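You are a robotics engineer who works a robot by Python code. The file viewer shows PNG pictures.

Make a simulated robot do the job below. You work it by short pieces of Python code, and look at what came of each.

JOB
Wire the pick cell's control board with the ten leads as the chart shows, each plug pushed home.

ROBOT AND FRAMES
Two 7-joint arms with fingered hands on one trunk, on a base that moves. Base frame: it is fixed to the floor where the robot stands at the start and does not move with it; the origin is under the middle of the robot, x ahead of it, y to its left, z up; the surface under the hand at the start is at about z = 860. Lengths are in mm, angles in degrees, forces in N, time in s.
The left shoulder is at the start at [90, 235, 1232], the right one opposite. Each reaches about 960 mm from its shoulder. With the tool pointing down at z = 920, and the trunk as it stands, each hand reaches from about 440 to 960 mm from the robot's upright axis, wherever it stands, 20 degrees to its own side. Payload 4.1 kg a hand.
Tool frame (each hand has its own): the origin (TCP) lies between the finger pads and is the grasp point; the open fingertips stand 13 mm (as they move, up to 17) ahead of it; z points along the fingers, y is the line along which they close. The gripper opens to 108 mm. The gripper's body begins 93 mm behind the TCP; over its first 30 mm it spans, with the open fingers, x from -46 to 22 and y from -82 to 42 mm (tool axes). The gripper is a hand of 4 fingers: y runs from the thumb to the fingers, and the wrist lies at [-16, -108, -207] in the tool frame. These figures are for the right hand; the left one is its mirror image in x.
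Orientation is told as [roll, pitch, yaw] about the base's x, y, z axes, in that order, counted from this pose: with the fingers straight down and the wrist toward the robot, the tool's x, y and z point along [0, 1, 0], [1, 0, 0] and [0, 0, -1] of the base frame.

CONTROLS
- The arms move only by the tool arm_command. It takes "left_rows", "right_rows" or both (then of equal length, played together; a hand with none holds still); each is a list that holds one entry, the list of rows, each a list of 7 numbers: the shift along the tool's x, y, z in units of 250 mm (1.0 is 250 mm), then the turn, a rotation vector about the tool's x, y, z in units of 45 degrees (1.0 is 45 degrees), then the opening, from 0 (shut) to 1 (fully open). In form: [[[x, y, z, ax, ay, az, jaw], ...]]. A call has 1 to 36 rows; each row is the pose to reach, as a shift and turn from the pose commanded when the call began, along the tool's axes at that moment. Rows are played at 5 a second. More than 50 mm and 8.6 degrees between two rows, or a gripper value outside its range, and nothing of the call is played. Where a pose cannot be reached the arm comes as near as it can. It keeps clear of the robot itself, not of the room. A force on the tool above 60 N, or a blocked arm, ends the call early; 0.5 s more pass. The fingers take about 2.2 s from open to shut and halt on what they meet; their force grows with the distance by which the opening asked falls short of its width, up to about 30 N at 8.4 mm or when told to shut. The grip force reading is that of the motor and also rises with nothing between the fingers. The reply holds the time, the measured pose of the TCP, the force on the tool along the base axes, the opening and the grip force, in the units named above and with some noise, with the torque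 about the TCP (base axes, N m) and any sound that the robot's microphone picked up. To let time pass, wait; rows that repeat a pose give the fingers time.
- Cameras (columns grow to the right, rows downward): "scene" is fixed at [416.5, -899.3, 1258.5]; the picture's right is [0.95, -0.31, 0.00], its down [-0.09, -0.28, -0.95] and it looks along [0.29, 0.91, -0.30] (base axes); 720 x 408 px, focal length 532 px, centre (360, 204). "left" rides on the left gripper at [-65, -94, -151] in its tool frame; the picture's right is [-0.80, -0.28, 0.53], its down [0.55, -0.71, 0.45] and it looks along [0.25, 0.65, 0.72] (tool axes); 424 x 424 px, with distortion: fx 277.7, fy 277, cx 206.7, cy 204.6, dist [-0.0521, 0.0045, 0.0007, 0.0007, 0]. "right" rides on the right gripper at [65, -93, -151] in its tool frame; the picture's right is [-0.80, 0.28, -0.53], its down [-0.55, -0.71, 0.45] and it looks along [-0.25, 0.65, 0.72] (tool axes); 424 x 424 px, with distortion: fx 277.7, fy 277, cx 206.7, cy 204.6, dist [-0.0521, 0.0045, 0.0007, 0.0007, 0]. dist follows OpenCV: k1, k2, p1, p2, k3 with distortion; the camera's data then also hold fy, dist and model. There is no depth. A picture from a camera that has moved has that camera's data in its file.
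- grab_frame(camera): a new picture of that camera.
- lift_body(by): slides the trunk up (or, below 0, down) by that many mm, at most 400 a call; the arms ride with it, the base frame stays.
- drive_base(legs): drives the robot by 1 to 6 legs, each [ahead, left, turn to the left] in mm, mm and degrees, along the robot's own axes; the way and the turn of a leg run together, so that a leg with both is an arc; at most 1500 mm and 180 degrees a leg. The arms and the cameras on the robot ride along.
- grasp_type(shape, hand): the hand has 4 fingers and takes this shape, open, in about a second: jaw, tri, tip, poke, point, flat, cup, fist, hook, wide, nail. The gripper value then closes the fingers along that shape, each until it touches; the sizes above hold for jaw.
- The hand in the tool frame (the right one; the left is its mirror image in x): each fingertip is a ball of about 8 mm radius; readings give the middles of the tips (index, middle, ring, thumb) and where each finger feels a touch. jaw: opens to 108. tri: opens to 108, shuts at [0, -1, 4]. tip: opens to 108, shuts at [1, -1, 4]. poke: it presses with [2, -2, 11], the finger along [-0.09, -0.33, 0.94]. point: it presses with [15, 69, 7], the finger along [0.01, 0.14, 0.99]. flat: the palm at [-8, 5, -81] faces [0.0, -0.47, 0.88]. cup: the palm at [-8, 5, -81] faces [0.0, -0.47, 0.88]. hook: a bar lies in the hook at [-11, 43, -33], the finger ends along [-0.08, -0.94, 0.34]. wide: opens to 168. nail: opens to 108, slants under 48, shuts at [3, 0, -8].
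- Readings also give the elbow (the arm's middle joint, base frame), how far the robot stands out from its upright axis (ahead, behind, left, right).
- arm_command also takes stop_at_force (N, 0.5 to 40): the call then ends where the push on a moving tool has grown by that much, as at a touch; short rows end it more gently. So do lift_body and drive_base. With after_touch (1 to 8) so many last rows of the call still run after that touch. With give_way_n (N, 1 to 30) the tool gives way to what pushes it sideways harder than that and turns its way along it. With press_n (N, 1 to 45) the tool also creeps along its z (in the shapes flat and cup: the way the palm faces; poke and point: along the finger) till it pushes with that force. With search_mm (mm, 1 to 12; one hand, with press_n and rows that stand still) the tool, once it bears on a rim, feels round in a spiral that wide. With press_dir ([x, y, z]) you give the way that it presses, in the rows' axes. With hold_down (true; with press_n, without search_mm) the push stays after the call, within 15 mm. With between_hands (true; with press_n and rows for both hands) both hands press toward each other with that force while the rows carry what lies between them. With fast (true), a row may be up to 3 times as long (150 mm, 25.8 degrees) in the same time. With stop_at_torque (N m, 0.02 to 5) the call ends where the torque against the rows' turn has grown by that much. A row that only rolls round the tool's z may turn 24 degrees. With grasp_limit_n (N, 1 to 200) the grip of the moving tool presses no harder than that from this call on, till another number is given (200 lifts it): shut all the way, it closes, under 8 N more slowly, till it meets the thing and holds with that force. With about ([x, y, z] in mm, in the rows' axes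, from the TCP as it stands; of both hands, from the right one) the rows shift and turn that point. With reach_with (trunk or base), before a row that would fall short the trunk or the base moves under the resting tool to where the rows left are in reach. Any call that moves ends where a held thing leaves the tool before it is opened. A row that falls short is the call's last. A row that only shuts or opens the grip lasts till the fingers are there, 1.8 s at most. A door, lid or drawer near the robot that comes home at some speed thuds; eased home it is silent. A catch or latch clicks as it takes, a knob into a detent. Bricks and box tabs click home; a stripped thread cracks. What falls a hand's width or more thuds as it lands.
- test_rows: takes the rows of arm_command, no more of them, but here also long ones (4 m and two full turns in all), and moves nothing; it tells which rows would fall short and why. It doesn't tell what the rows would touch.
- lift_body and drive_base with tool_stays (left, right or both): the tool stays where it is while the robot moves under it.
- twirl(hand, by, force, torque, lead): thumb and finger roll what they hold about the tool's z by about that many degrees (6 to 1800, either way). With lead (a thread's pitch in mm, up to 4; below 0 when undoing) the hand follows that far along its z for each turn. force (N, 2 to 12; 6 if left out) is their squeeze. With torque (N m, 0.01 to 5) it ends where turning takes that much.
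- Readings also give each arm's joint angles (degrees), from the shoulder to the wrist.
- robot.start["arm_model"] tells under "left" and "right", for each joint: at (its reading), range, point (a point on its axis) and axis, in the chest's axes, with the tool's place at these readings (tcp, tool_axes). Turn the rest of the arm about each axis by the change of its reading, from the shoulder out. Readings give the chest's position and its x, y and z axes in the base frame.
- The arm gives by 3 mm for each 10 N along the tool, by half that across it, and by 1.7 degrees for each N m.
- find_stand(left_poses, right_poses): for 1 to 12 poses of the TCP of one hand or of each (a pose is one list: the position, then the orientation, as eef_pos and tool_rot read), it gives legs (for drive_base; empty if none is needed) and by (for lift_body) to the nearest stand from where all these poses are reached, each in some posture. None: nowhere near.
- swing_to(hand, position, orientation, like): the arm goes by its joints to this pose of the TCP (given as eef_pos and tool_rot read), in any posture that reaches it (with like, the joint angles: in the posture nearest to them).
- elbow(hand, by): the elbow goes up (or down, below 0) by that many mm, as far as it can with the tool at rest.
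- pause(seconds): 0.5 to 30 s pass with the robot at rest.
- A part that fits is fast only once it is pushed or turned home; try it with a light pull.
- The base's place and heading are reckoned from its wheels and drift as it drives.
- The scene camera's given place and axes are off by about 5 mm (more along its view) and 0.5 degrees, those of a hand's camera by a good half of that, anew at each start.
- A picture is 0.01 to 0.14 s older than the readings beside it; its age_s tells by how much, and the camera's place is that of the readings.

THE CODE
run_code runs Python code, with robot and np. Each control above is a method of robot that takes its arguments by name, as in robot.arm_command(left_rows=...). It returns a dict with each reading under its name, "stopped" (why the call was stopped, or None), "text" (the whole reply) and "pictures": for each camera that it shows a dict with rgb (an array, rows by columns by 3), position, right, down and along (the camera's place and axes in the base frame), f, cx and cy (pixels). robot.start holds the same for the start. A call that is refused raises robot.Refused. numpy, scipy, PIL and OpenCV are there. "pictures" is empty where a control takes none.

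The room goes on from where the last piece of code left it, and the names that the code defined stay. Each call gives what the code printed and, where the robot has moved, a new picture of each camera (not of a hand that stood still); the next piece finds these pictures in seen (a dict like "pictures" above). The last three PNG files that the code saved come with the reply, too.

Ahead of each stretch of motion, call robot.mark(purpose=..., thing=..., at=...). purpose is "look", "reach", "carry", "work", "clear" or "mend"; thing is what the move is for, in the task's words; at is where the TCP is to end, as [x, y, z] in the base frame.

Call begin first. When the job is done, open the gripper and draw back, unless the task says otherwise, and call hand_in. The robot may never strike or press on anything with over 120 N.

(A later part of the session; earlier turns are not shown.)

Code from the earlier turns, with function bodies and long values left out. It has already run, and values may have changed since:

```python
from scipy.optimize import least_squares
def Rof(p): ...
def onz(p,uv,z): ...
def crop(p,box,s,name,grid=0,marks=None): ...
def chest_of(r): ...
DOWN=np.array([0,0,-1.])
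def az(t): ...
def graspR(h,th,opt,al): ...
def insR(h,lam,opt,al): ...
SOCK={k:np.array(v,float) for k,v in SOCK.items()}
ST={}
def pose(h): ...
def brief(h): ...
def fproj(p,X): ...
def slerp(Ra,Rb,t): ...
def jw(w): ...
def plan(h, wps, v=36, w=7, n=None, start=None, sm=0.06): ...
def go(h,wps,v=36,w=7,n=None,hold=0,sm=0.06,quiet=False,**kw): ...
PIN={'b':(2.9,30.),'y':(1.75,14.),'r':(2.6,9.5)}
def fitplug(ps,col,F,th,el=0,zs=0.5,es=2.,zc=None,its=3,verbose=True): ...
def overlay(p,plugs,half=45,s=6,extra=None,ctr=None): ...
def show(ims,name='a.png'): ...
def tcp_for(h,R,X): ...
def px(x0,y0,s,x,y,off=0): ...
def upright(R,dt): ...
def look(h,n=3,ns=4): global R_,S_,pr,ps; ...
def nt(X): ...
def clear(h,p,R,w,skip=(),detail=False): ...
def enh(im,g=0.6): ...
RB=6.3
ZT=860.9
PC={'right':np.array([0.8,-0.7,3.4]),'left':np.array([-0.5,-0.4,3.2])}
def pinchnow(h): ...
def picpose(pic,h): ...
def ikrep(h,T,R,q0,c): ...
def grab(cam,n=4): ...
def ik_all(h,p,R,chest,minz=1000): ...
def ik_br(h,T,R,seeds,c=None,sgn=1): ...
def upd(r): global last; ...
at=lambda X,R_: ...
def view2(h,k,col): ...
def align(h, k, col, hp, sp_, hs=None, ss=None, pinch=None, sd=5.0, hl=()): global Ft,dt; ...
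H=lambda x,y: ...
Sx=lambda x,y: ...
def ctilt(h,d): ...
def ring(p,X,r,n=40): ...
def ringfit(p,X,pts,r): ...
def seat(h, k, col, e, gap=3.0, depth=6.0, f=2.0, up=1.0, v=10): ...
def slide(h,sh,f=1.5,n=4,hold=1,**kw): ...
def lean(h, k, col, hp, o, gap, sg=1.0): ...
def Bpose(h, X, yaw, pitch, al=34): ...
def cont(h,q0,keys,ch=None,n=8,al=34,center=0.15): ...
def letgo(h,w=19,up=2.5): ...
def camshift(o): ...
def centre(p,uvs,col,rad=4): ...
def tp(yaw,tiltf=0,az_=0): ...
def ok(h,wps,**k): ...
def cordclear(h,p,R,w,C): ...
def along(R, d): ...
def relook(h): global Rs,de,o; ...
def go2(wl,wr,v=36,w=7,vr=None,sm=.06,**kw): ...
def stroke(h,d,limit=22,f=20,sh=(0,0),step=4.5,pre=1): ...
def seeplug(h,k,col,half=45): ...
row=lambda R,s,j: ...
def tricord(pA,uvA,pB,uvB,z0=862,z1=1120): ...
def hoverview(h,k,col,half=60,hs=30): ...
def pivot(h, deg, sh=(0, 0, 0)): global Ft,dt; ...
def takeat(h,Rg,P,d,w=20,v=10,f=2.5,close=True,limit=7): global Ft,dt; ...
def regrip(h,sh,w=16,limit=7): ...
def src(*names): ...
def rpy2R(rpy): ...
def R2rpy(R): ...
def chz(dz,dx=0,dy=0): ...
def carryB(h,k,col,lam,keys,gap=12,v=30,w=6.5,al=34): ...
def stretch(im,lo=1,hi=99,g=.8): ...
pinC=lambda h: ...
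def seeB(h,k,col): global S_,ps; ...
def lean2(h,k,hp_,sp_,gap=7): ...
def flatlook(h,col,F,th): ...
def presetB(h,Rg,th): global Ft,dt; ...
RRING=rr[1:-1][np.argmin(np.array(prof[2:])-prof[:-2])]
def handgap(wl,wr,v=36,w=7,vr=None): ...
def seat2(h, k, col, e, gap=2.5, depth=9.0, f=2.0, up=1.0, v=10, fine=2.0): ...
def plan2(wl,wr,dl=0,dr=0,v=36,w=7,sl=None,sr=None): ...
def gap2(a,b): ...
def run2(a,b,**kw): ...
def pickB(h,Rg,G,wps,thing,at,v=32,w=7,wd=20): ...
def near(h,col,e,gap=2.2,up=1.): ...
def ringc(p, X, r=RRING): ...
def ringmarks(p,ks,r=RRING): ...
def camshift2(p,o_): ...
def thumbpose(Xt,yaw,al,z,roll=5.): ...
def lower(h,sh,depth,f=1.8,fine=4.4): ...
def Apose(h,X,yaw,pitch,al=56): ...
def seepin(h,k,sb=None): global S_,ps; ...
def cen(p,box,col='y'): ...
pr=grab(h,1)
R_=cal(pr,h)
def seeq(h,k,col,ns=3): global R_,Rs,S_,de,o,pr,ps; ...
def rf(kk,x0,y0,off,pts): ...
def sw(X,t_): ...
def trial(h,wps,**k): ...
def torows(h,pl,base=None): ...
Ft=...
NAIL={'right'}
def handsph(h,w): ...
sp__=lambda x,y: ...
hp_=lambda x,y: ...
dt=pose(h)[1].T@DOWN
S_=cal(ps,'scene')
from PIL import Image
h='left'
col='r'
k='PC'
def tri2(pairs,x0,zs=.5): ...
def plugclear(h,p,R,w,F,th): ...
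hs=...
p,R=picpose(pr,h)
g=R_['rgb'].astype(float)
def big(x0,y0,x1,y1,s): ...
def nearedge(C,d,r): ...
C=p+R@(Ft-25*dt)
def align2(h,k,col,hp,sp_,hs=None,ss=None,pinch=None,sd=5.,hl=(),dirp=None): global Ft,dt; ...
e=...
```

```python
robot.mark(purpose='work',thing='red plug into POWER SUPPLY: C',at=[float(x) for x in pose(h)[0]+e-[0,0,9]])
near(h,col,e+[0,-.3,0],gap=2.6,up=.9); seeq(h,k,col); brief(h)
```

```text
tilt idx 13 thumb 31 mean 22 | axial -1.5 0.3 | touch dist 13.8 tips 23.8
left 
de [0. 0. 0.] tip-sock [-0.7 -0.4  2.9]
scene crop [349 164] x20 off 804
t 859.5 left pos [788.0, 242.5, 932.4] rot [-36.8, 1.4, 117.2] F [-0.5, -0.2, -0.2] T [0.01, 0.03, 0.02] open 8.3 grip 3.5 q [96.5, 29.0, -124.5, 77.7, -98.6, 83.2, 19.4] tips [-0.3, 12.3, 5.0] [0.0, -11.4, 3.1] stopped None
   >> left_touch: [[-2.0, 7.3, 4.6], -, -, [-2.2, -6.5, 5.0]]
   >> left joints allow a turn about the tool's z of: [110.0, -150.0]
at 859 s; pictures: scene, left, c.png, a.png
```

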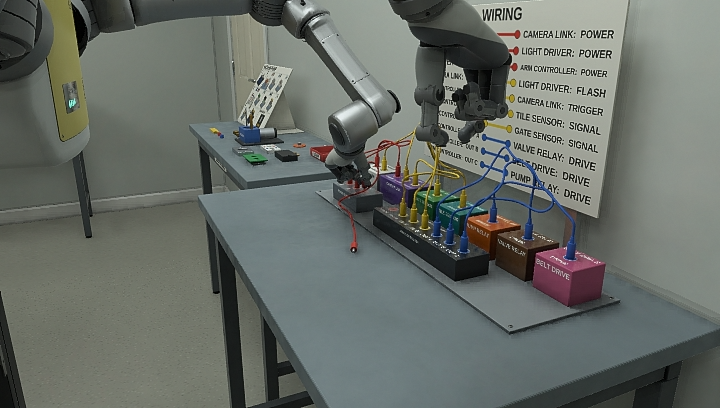

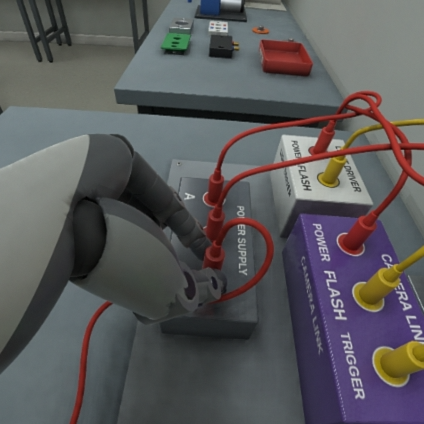

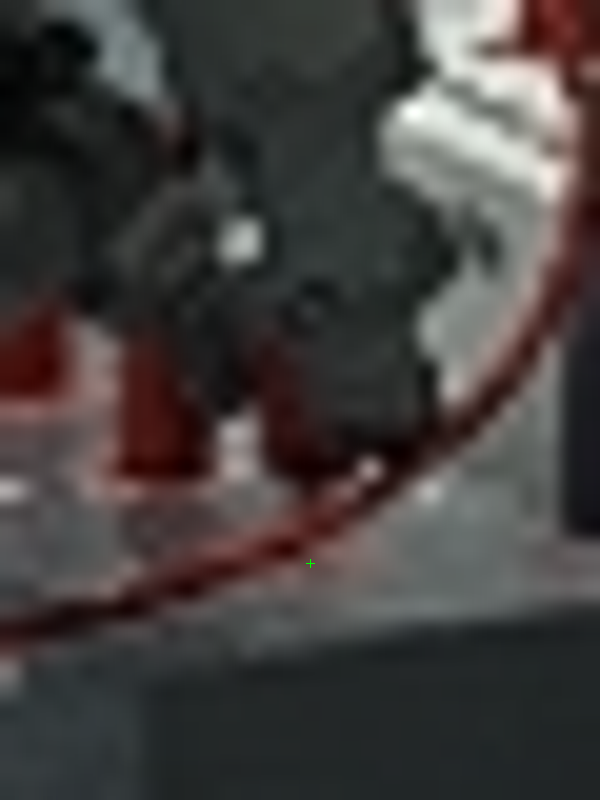

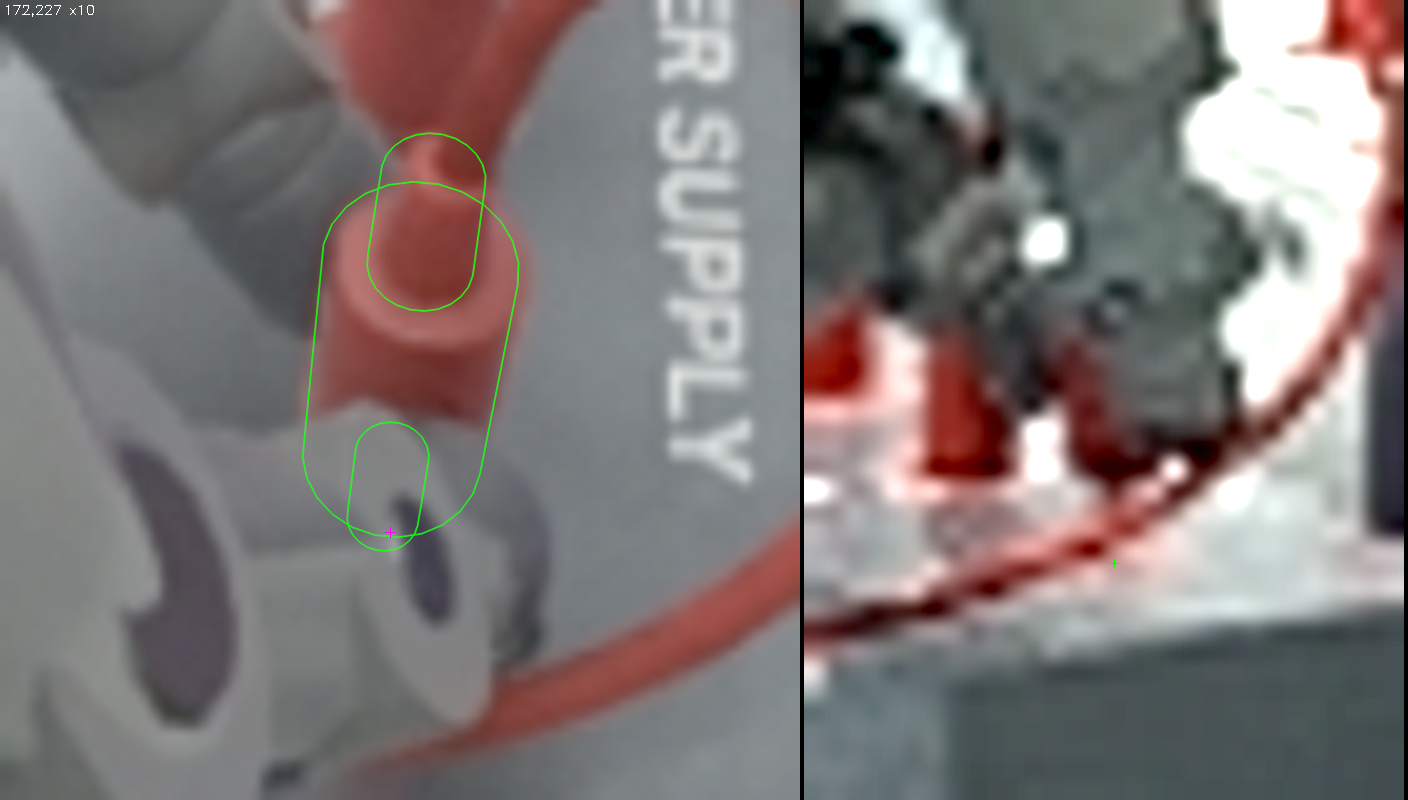

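```python
lower(h,(0.,0.),8,f=1.8,fine=6.6); seeq(h,k,col)
```

```text
t 861.3 left pos [788.5, 241.9, 930.4] rot [-36.7, 1.3, 117.1] F [0.1, 0.5, 0.1] T [0.02, 0.01, 0.01] open 8.2 grip 3.3 q [96.2, 28.8, -124.5, 77.4, -98.6, 83.1, 19.5] tips [-0.3, 12.3, 5.0] [0.0, -11.4, 3.1] stopped stopped in row 7 (left hand): the force on the tool changed by as much as was asked; the commanded pose now lies on the row's line, as far along as the tool got
   >> left_touch: [[-1.7, 6.4, 6.2], -, -, [-2.9, -5.6, 4.4]]
   >> left joints allow a turn about the tool's z of: [110.0, -150.0]
   >> stopped in row 7 (left hand): the force on the tool changed by as much as was asked; the commanded pose now lies on the row's line, as far along as the tool got
moved [ 0.5 -0.6 -2. ]
tilt idx 17 thumb 28 mean 23 | axial -0.0 -0.6 | touch dist 12.2 tips 23.8
left 
de [0. 0. 0.] tip-sock [-0.6 -0.4 -1.7]
scene crop [349 164] x20 off 804
at 861 s; pictures: scene, left, c.png, a.png
```

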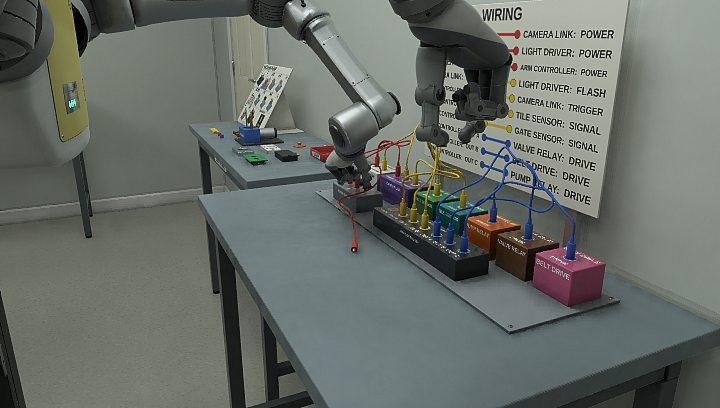

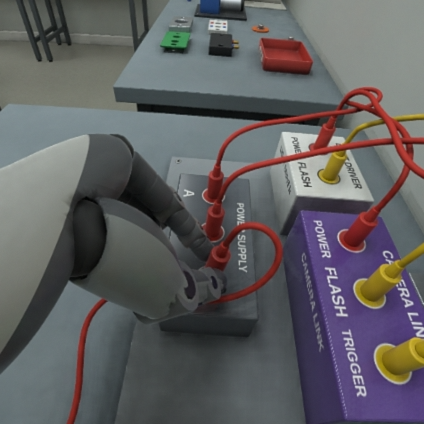

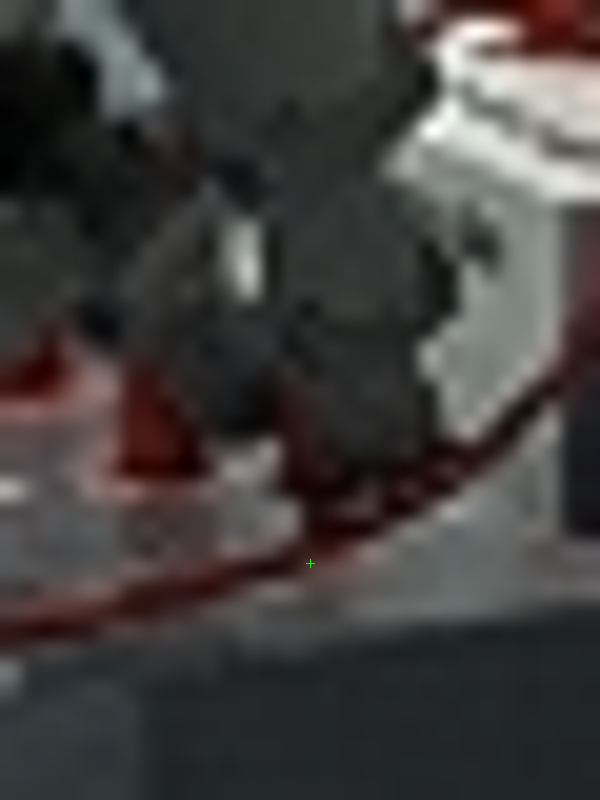

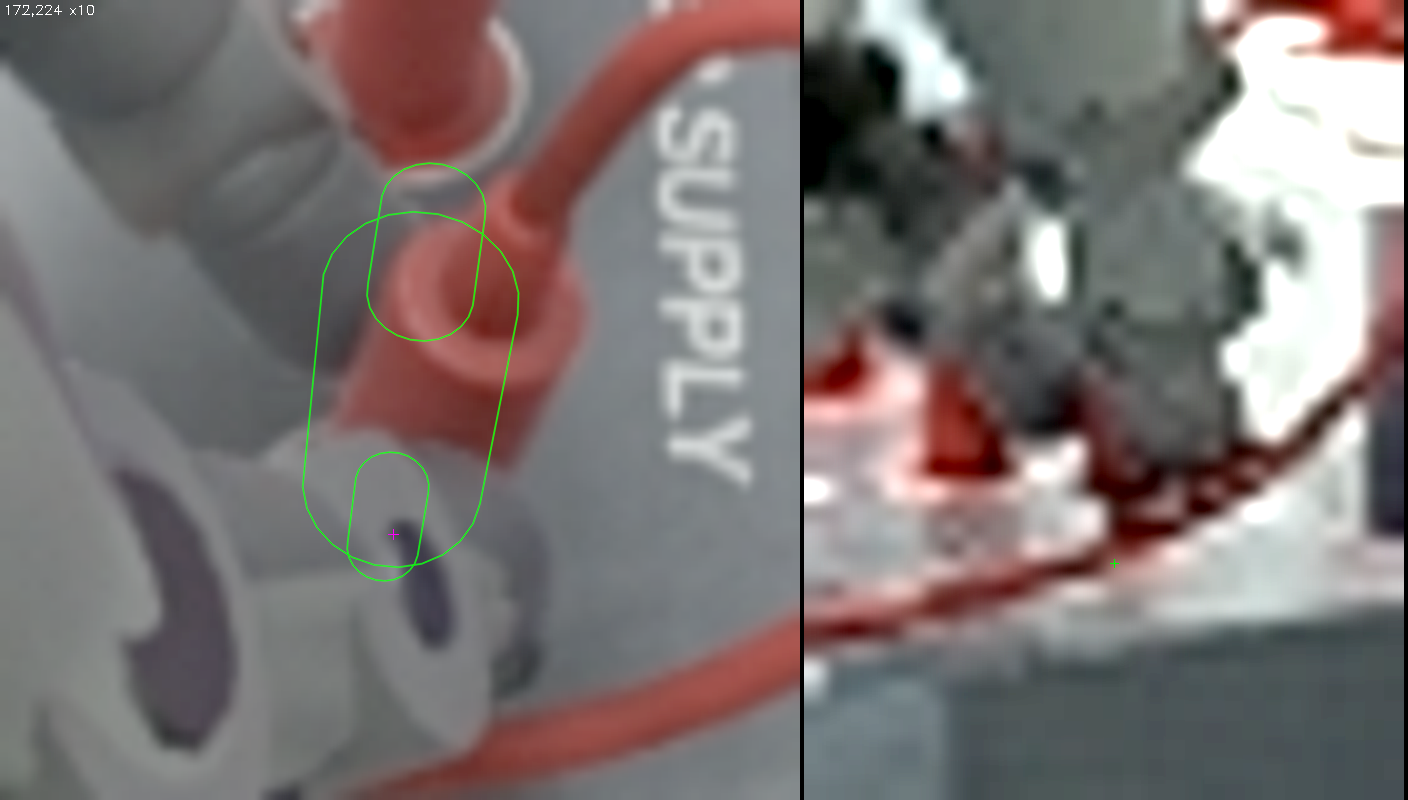

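```python
hs2=[(X,fproj(R_,X-np.array([-.1,1.4,0.]))[0]) for X in (SOCK['PA'],SOCK['CP'],SOCK['CF'])]
ims=[]
for kk in ['PB','CP']:
    u=fproj(R_,SOCK[kk])[0].astype(int); x0,y0=u[0]-32,u[1]-40
    M=[fproj(R_,SOCK[kk]+RRING*az(a))[0] for a in range(0,360,30)]
    if kk=='PB': M+=[fproj(R_,SOCK['PA']+RRING*az(a))[0] for a in range(0,360,30)]; y0-=15
    ims.append(enh(crop(R_,(x0,y0,x0+64,y0+85),8,'c.png',marks=M))); print(kk,x0,y0)
g=R_['rgb'].astype(float); ims.append(big(200,234,240,280,16).convert('RGB'))
show(ims)
```

```text
PB 181 175
CP 321 199
Traceback (most recent call last):
  File "code488", line 9, in <module>
    show(ims)
    ~~~~^^^^^
  File "code16", line 55, in show
    h=max(i.shape[0] for i in ims); Image.fromarray(np.hstack([np.pad(i,((0,h-i.shape[0]),(0,4),(0,0))) for i in ims])).save(name)
  File "code16", line 55, in <genexpr>
    h=max(i.shape[0] for i in ims); Image.fromarray(np.hstack([np.pad(i,((0,h-i.shape[0]),(0,4),(0,0))) for i in ims])).save(name)
          ^^^^^^^
AttributeError: 'Image' object has no attribute 'shape'. Did you mean: 'save'?
at 861 s; pictures: c.png
```

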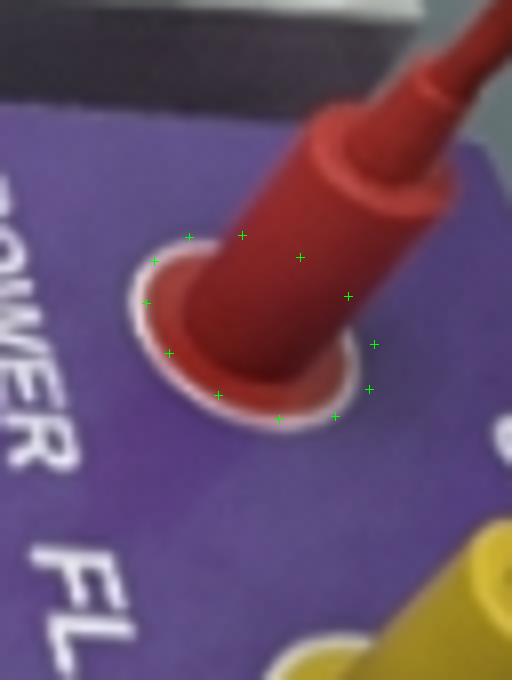

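```python
ims[-1]=np.array(ims[-1]); show(ims); print(picpose(pr,h)[0],pose(h)[0])
```

```text
[785.7 242.9 928.3] [788.5 241.9 930.4]
at 861 s; pictures: a.png
```

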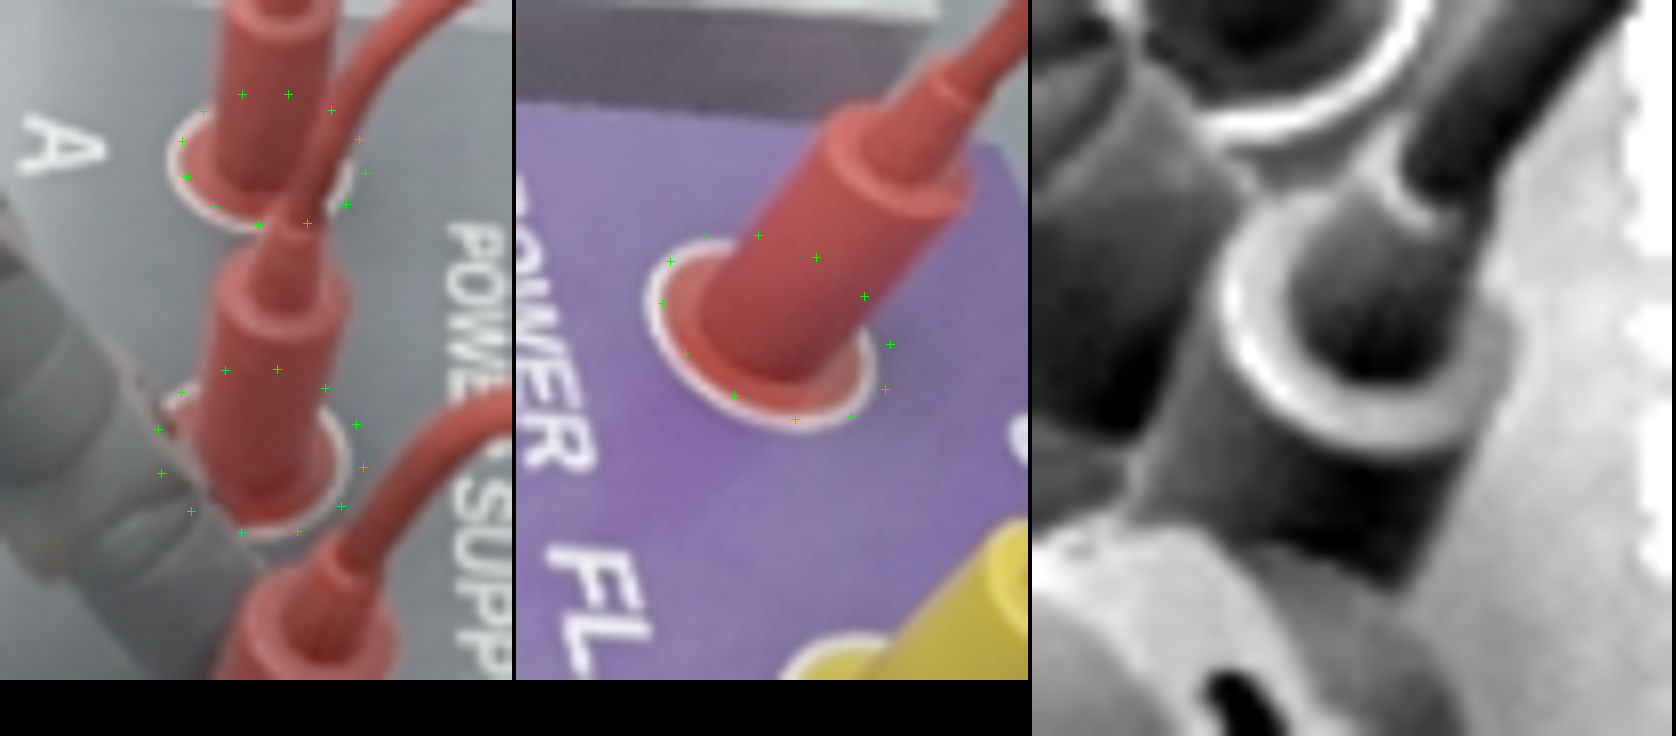

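```python
hs=[(SOCK['PA'],rf('PA',181,175,0,[(212,105),(175,128),(166,160),(180,198),(220,226),(255,233),(335,210),(354,175)])),
    (SOCK['PB'],rf('PB',181,175,0,[(195,381),(163,400),(325,402),(348,440),(348,480),(325,518),(285,537),(255,538)])),
    (SOCK['CP'],rf('CP',321,199,516,[(735,240),(690,242),(652,270),(644,310),(675,372),(735,418),(800,433),(858,415),(878,370)]))]
Ft0,dt0=Ft.copy(),dt.copy()
e=align2(h,k,col,[(-25,px(200,234,16,1368,318,1032),.4),(-35.3,px(200,234,16,1440,160,1032),.8)],[(0,px(349,164,20,1140,495,804),np.array([.7,.9]))],hs=hs,ss=px(349,164,20,1118,563,804),hl=[(px(200,234,16,1272,545,1032),.4)],sd=12,pinch=np.array([-3.5,0,5.]),dirp=(np.array([0,1,0.]),0,.04))
print(Ft,dt)
p,R=picpose(pr,h); show([enh(overlay(R_,[(p+R@Ft,R@dt,col)],half=40,s=10))])
```

```text
ring off [-1.5 -1.5] res [ 0.1  0.3 -0.   0.   0.1  0.   0.1  0.3]
ring off [-1.2 -0.9] res [-0.1  0.2  0.1 -0.1 -0.1  0.2  0.1 -0.2]
ring off [-1.9 -1.5] res [0.3 0.3 0.1 0.  0.1 0.3 0.2 0.2 0.3]
e [ 0.7  0.4 -0. ] sd [0.6 1.1 1.3] dir [-13.6  -3.3 -99. ] delta [1.4 0.6 0.8] maxres 2.8
[ 0.1 -0.5 -0.6  0.9 -0.5 -0.5 -0.8  0.7 -0.2 -0.6  0.6  0.1 -0.6 -0.8 -0.6 -0.2 -0.2 -0.1  0.   0.9  0.4  0.5  1.6 -2.8 -1.4]
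[ 2.6 -1.3 14.7] [0.7 0.1 0.7]
at 861 s; pictures: a.png
```

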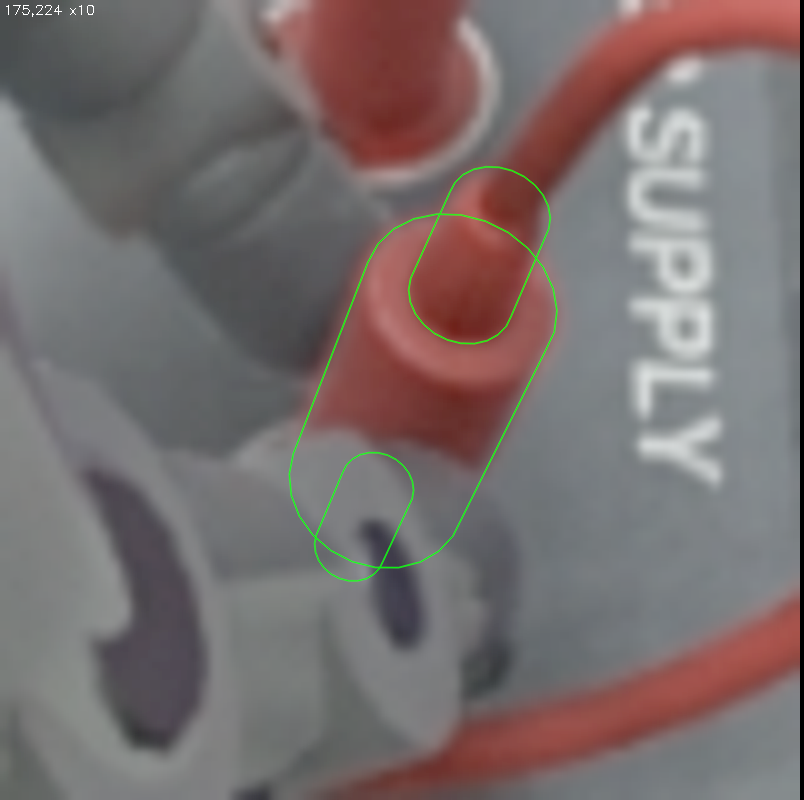

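```python
p,R=pose(h); tv=Ft+dt*PIN[col][1]; tip=p+R@tv; R2=upright(R,dt)
part=[]
for i,t in enumerate((.3,.7,1.)):
    Rr=slerp(R,R2,t); part.append((tip+np.array([.4,.2,-.9])*t-Rr@tv,Rr,0.))
for z in (1.2,2.4,3.6,4.8,6.): part.append((part[2][0]-[0,0,z],R2,0.))
print(clear(h,part[-1][0]-[0,0,5],R2,12,detail=True))
r=upd(robot.arm_command(left_rows=[torows(h,part)],stop_at_force=5.)); brief(h); ctilt(h,dt); print('tip moved',pose(h)[0]+pose(h)[1]@tv-tip); seeq(h,k,col)
```

```text
(1.3, 'psu', [-1.0, 13.0, 2.0])
t 862.7 left pos [787.8, 242.5, 926.4] rot [-44.6, 3.5, 116.8] F [-0.2, -0.8, 0.0] T [0.01, -0.03, -0.01] open 0.8 grip 0.0 q [96.2, 26.8, -126.3, 80.5, -103.7, 83.3, 30.7] tips [-2.1, 6.8, 3.8] [-0.9, -8.9, 3.0] stopped stopped in row 5 (left hand): the held thing left the tool; the commanded pose is now the measured one
   >> left joints allow a turn about the tool's z of: [110.0, -200.0]
   >> stopped in row 5 (left hand): the held thing left the tool; the commanded pose is now the measured one
no touch pair None
tip moved [ 2.4  1.2 -3. ]
left 
de [0. 0. 0.] tip-sock [-0.5 -1.  -1.5]
scene crop [349 164] x20 off 804
at 863 s; pictures: scene, left, c.png, a.png
```

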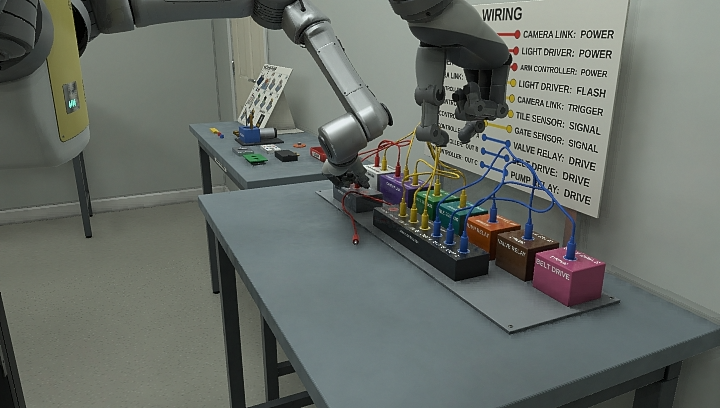

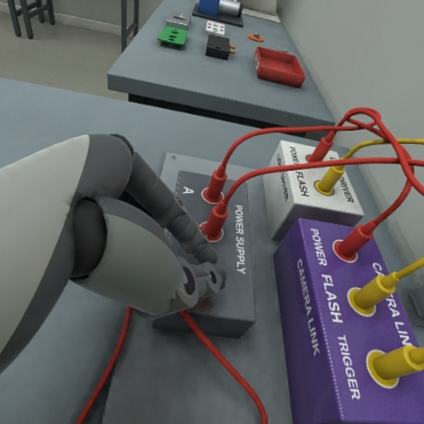

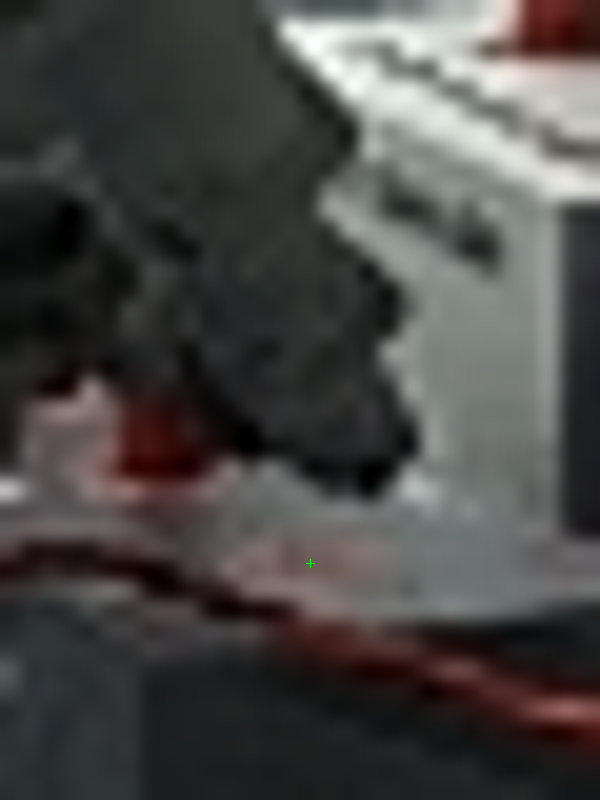

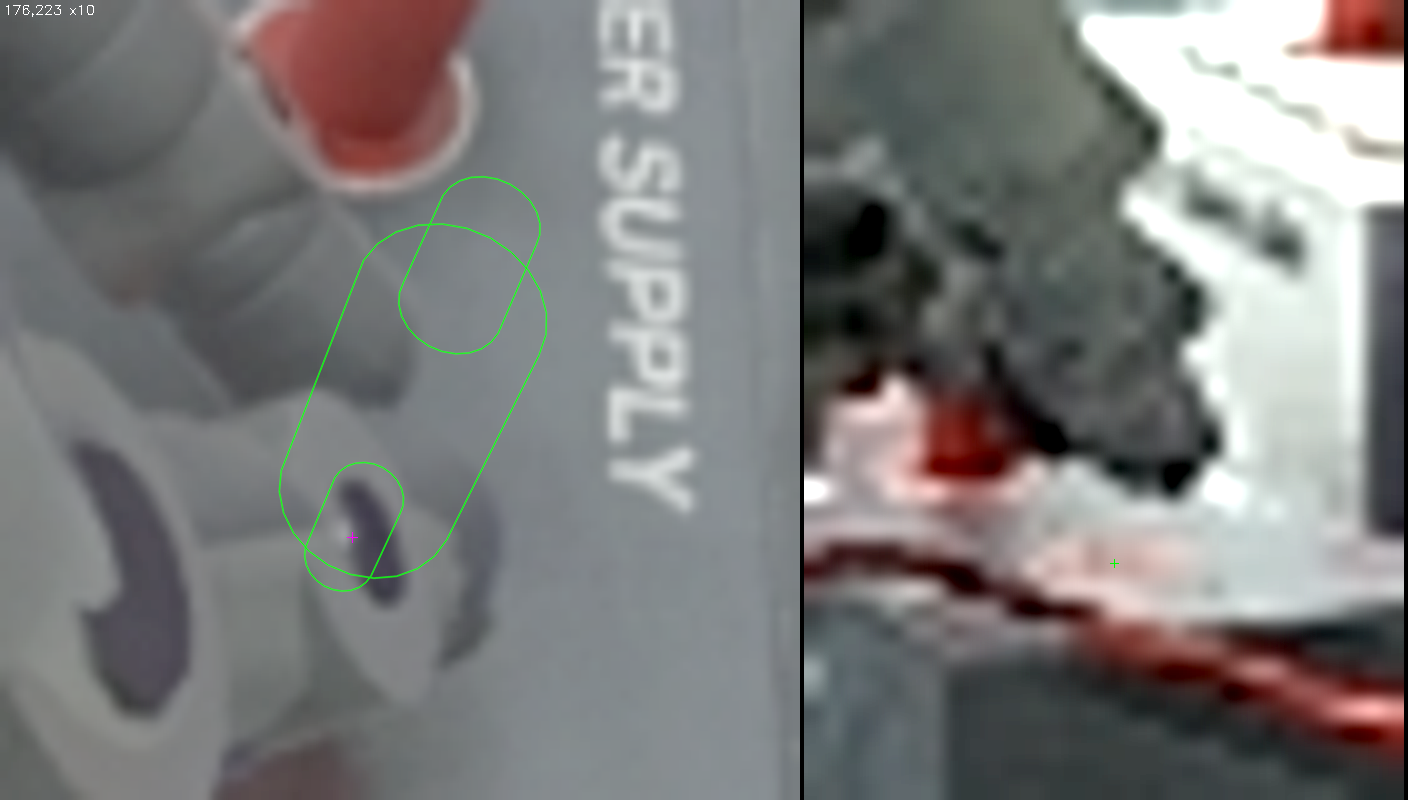

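```python
look(h,n=2,ns=8)
show([enh(crop(S_,(320,160,420,260),9,'c.png')),enh(crop(R_,(60,230,330,424),3,'c.png'))])
prr=grab('right',1); Image.fromarray(np.clip(prr['rgb'],0,255).astype(np.uint8)).resize((848,848),Image.LANCZOS).save('b.png')
```

```text
at 863 s; pictures: c.png, a.png, b.png
```

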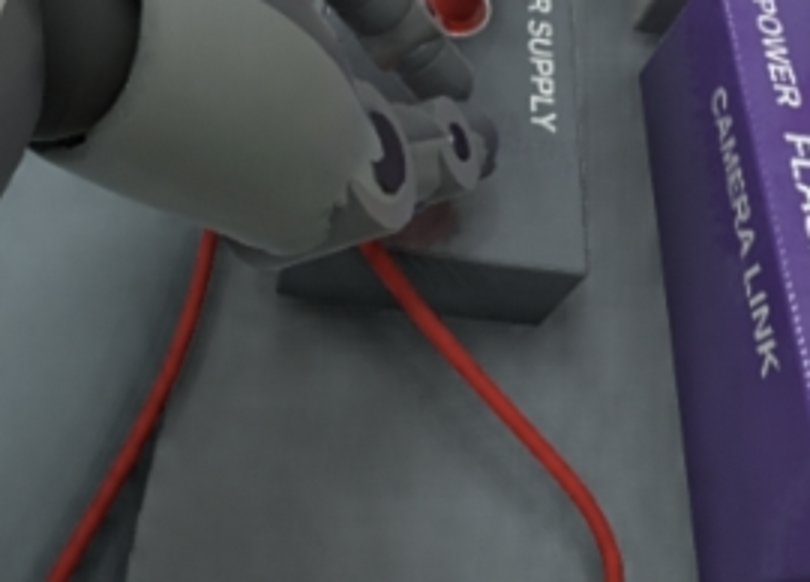

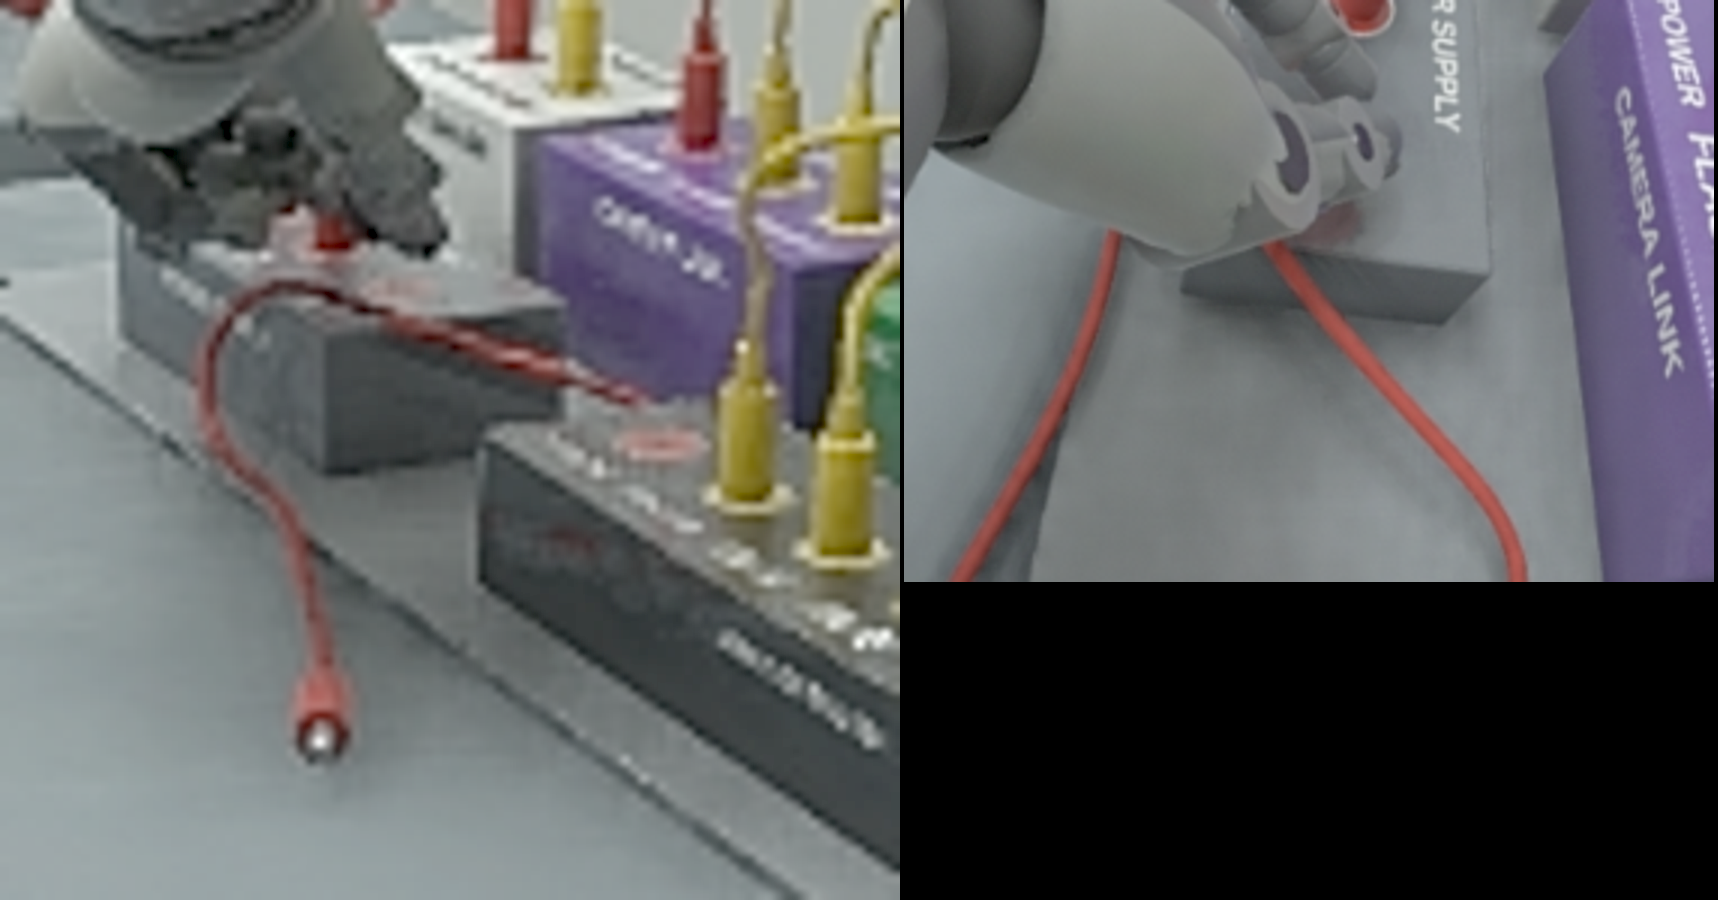

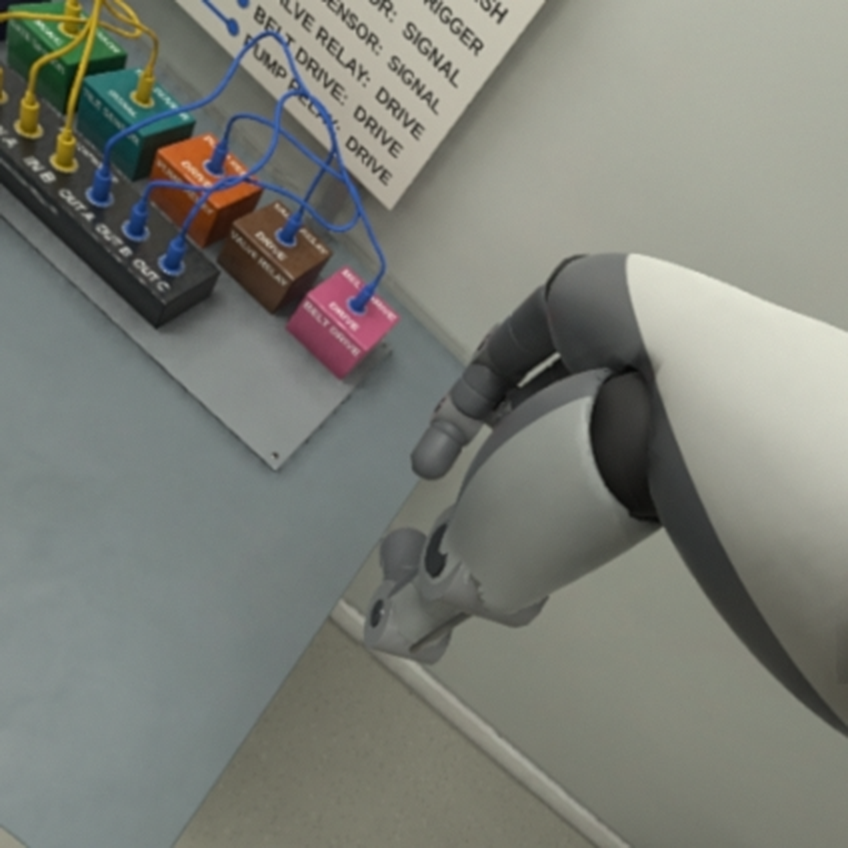

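```python
Y=onz(S_,np.array([px(320,160,9,322,738,0),px(320,160,9,323,690,0)]),ZT+RB); print(Y,np.degrees(np.arctan2(*(Y[0]-Y[1])[1::-1])))
Fb,thb,_=fitplug([S_],'r',Y[0],252,zs=.3,es=.5)
robot.mark(purpose='mend',thing='last red lead, dropped at POWER SUPPLY: C',at=[740,150,1020])
p,R=pose(h); Rv=rpy2R([-36,0,135])
wp=[(p+[-10,-6,28],R,jw(8)),((740,150,1020),Rv,jw(20))]
pl=plan(h,wp); print([clear(h,x[0],x[1],10) for x in pl])
if ok(h,wp):
    r=go(h,wp,v=30,w=6)
    if r['stopped'] and np.linalg.norm(pose(h)[0]-p)<10: go(h,wp,v=30,w=6)
look(h,n=2,ns=4)
Image.fromarray(np.clip(R_['rgb'],0,255).astype(np.uint8)).resize((1060,1060),Image.LANCZOS).save('b.png')
```

```text
[[708.6  44.1 867.2]
 [717.4  72.  867.2]] -107.55091260629457
plug F [712.7  56.4 867.2] th 253.1 el -0.0 dr [-0.9] rms 0.22
[15.8, 25.0, 49.8, 72.0, 94.3, 92.9, 91.0]
7 rows: every row is in reach
t 864.6 left pos [737.6, 149.6, 1020.7] rot [-35.9, -0.2, 134.8] F [0.7, -0.2, 0.0] T [0.01, 0.02, -0.04] open 17.4 grip 0.1 q [102.2, 23.0, -116.3, 73.3, -80.6, 101.4, 28.2] tips [-0.6, 17.8, 4.2] [0.9, -18.1, 3.9] stopped None
   >> left joints allow a turn about the tool's z of: [210.0, -140.0]
   err [-2.4 -0.4  0.7] ang 0.3
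at 865 s; pictures: scene, left, b.png
```

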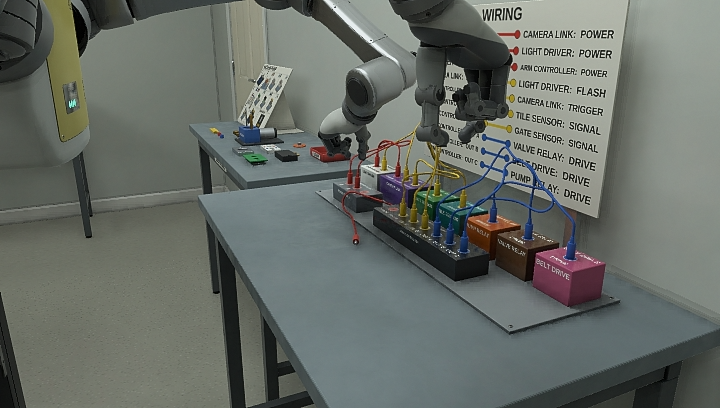

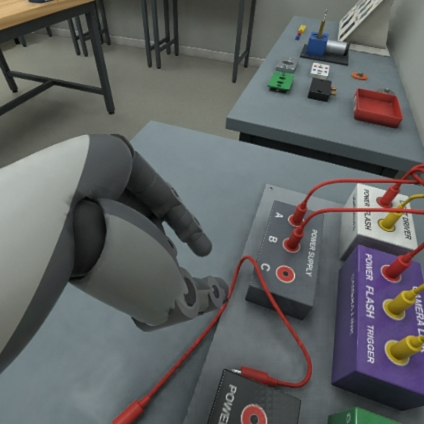

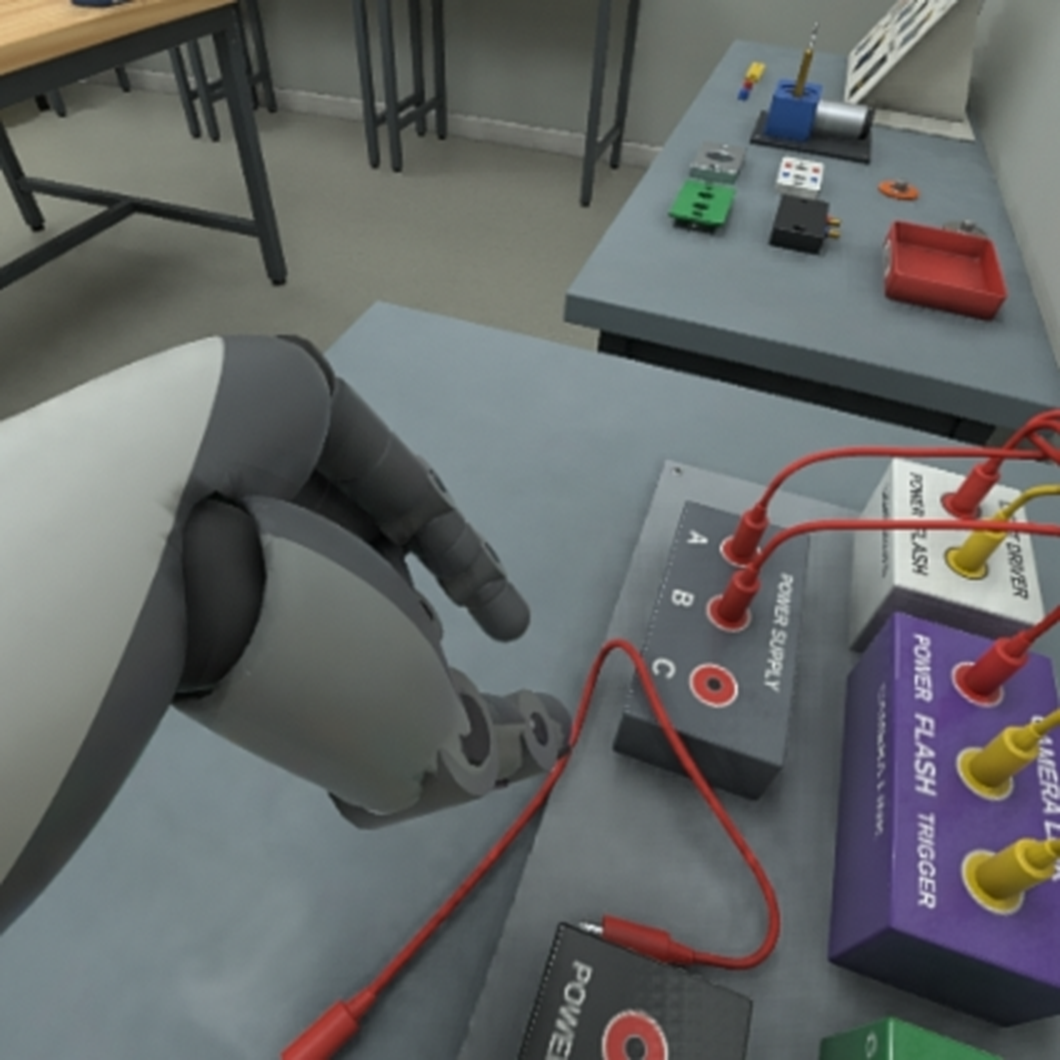

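```python
Y=onz(R_,np.array([[605,928],[668,944],[285,1058],[352,1012]])/2.5,865.8+RB); print(Y[:2],[nt(y) for y in Y[:2]]); Y2=onz(R_,np.array([[352,1012],[480,870],[560,765]])/2.5,ZT+3); print(Y2)
ch=chest_of(ST)
PCtipL=PC['left'].copy(); PC['left']=np.array([-1.5,0,-8.]); NAIL.add('left')
Rg=graspR(h,253,'A',74); G=Fb-15.5*az(253); G[2]=870.5; T=tcp_for(h,Rg,G); print(T,R2rpy(Rg),clear(h,T,Rg,23,detail=True))
sol=ik_all(h,T,Rg,ch)
for x in sol: print(x)
for lam in (200,210,220,230):
    Ri=insR(h,lam,'A',74); Tq=tcp_for(h,Ri,SOCK['PC']+[0,0,14]); print(lam,R2rpy(Ri),clear(h,Tq,Ri,14,skip=('psu',),detail=True),ikrep(h,Tq,Ri,[79,30,-110,84,-3,-82,57],ch))
for X,th in [((560,70,895),225),((480,60,895),205),((430,60,895),200),((440,-60,895),210),((450,-170,895),225),((520,-230,895),235),((480,330,895),200),((450,420,895),170)]:
    Tq,Rq=Apose(h,X,th,0,74); print(X,th,ikrep(h,Tq,Rq,[70,69,-47,133,67,-93,76],ch))
```

```text
[[788.8 139.7 872.1]
 [813.  146.2 872.1]] [array([800.3,  33.8, 872.1]), array([825.2,  37.1, 872.1])]
[[716.9  69.1 863.9]
 [733.4 136.7 863.9]
 [742.9 194.7 863.9]]
[717.   70.5 862.4] [-16.   0. -17.] (1.1, 'table', [-2.0, -18.0, -9.0])
(34, [54, 50, -87, 110, 22, -43, 88], array([ 490.,  464., 1155.]))
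(33, [38, 43, -64, 111, 27, -54, 66], array([ 440.,  451., 1067.]))
(33, [52, 49, -84, 111, 23, -44, 85], array([ 484.,  464., 1143.]))
(32, [61, 49, -80, 97, -132, 38, -114], array([ 516.,  451., 1194.]))
(31, [67, 49, -87, 97, -133, 35, -108], array([ 529.,  443., 1220.]))
(30, [69, 49, -90, 97, -134, 33, -105], array([ 534.,  438., 1231.]))
(30, [70, 49, -91, 97, -134, 33, -104], array([ 536.,  436., 1234.]))
200 [ 74.   0. -70.] (1.1, 'plugPB', [-0.0, -32.0, -16.0]) e 0/0 mg 45 q [36, 58, -75, 99, -53, -37, 43] elb [ 393.  528. 1119.] arm 76
210 [ 74.   0. -60.] (6.8, 'plugPB', [-0.0, -32.0, -16.0]) e 0/0 mg 43 q [35, 54, -74, 101, -42, -50, 33] elb [ 400.  509. 1096.] arm 76
220 [ 74.   0. -50.] (12.2, 'plugPB', [-1.0, -26.0, -14.0]) e 0/0 mg 43 q [34, 49, -73, 101, -37, -62, 27] elb [ 408.  484. 1071.] arm 76
230 [ 74.   0. -40.] (16.8, 'plugPB', [-1.0, -26.0, -14.0]) e 0/0 mg 42 q [34, 42, -70, 99, -34, -73, 24] elb [ 417.  453. 1047.] arm 76
(560, 70, 895) 225 e 0/0 mg 11 q [33, 53, -67, 133, 37, -51, 46] elb [ 395.  509. 1090.] arm 143
(480, 60, 895) 205 e 0/0 mg 5 q [34, 55, -71, 139, 46, -51, 28] elb [ 395.  514. 1098.] arm 151
(430, 60, 895) 200 e 22/2 mg 2 q [32, 56, -75, 142, 41, -52, 27] elb [ 383.  520. 1095.] arm 148
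(440, -60, 895) 210 e 0/0 mg 7 q [37, 35, -81, 137, 25, -64, 50] elb [ 437.  406. 1028.] arm 81
(450, -170, 895) 225 e 0/0 mg 19 q [39, 16, -85, 125, 13, -75, 70] elb [454. 284. 994.] arm 47
(520, -230, 895) 235 e 0/0 mg 31 q [46, 8, -82, 111, 15, -74, 78] elb [ 484.  224. 1017.] arm 70
(480, 330, 895) 200 e 0/0 mg 16 q [11, 86, -40, 128, 106, -45, -39] elb [ 253.  615. 1244.] arm 164
(450, 420, 895) 170 e 0/0 mg 27 q [13, 86, -38, 117, 118, -71, -75] elb [ 257.  615. 1249.] arm 164
at 865 s; pictures: none, as the robot has not moved
```

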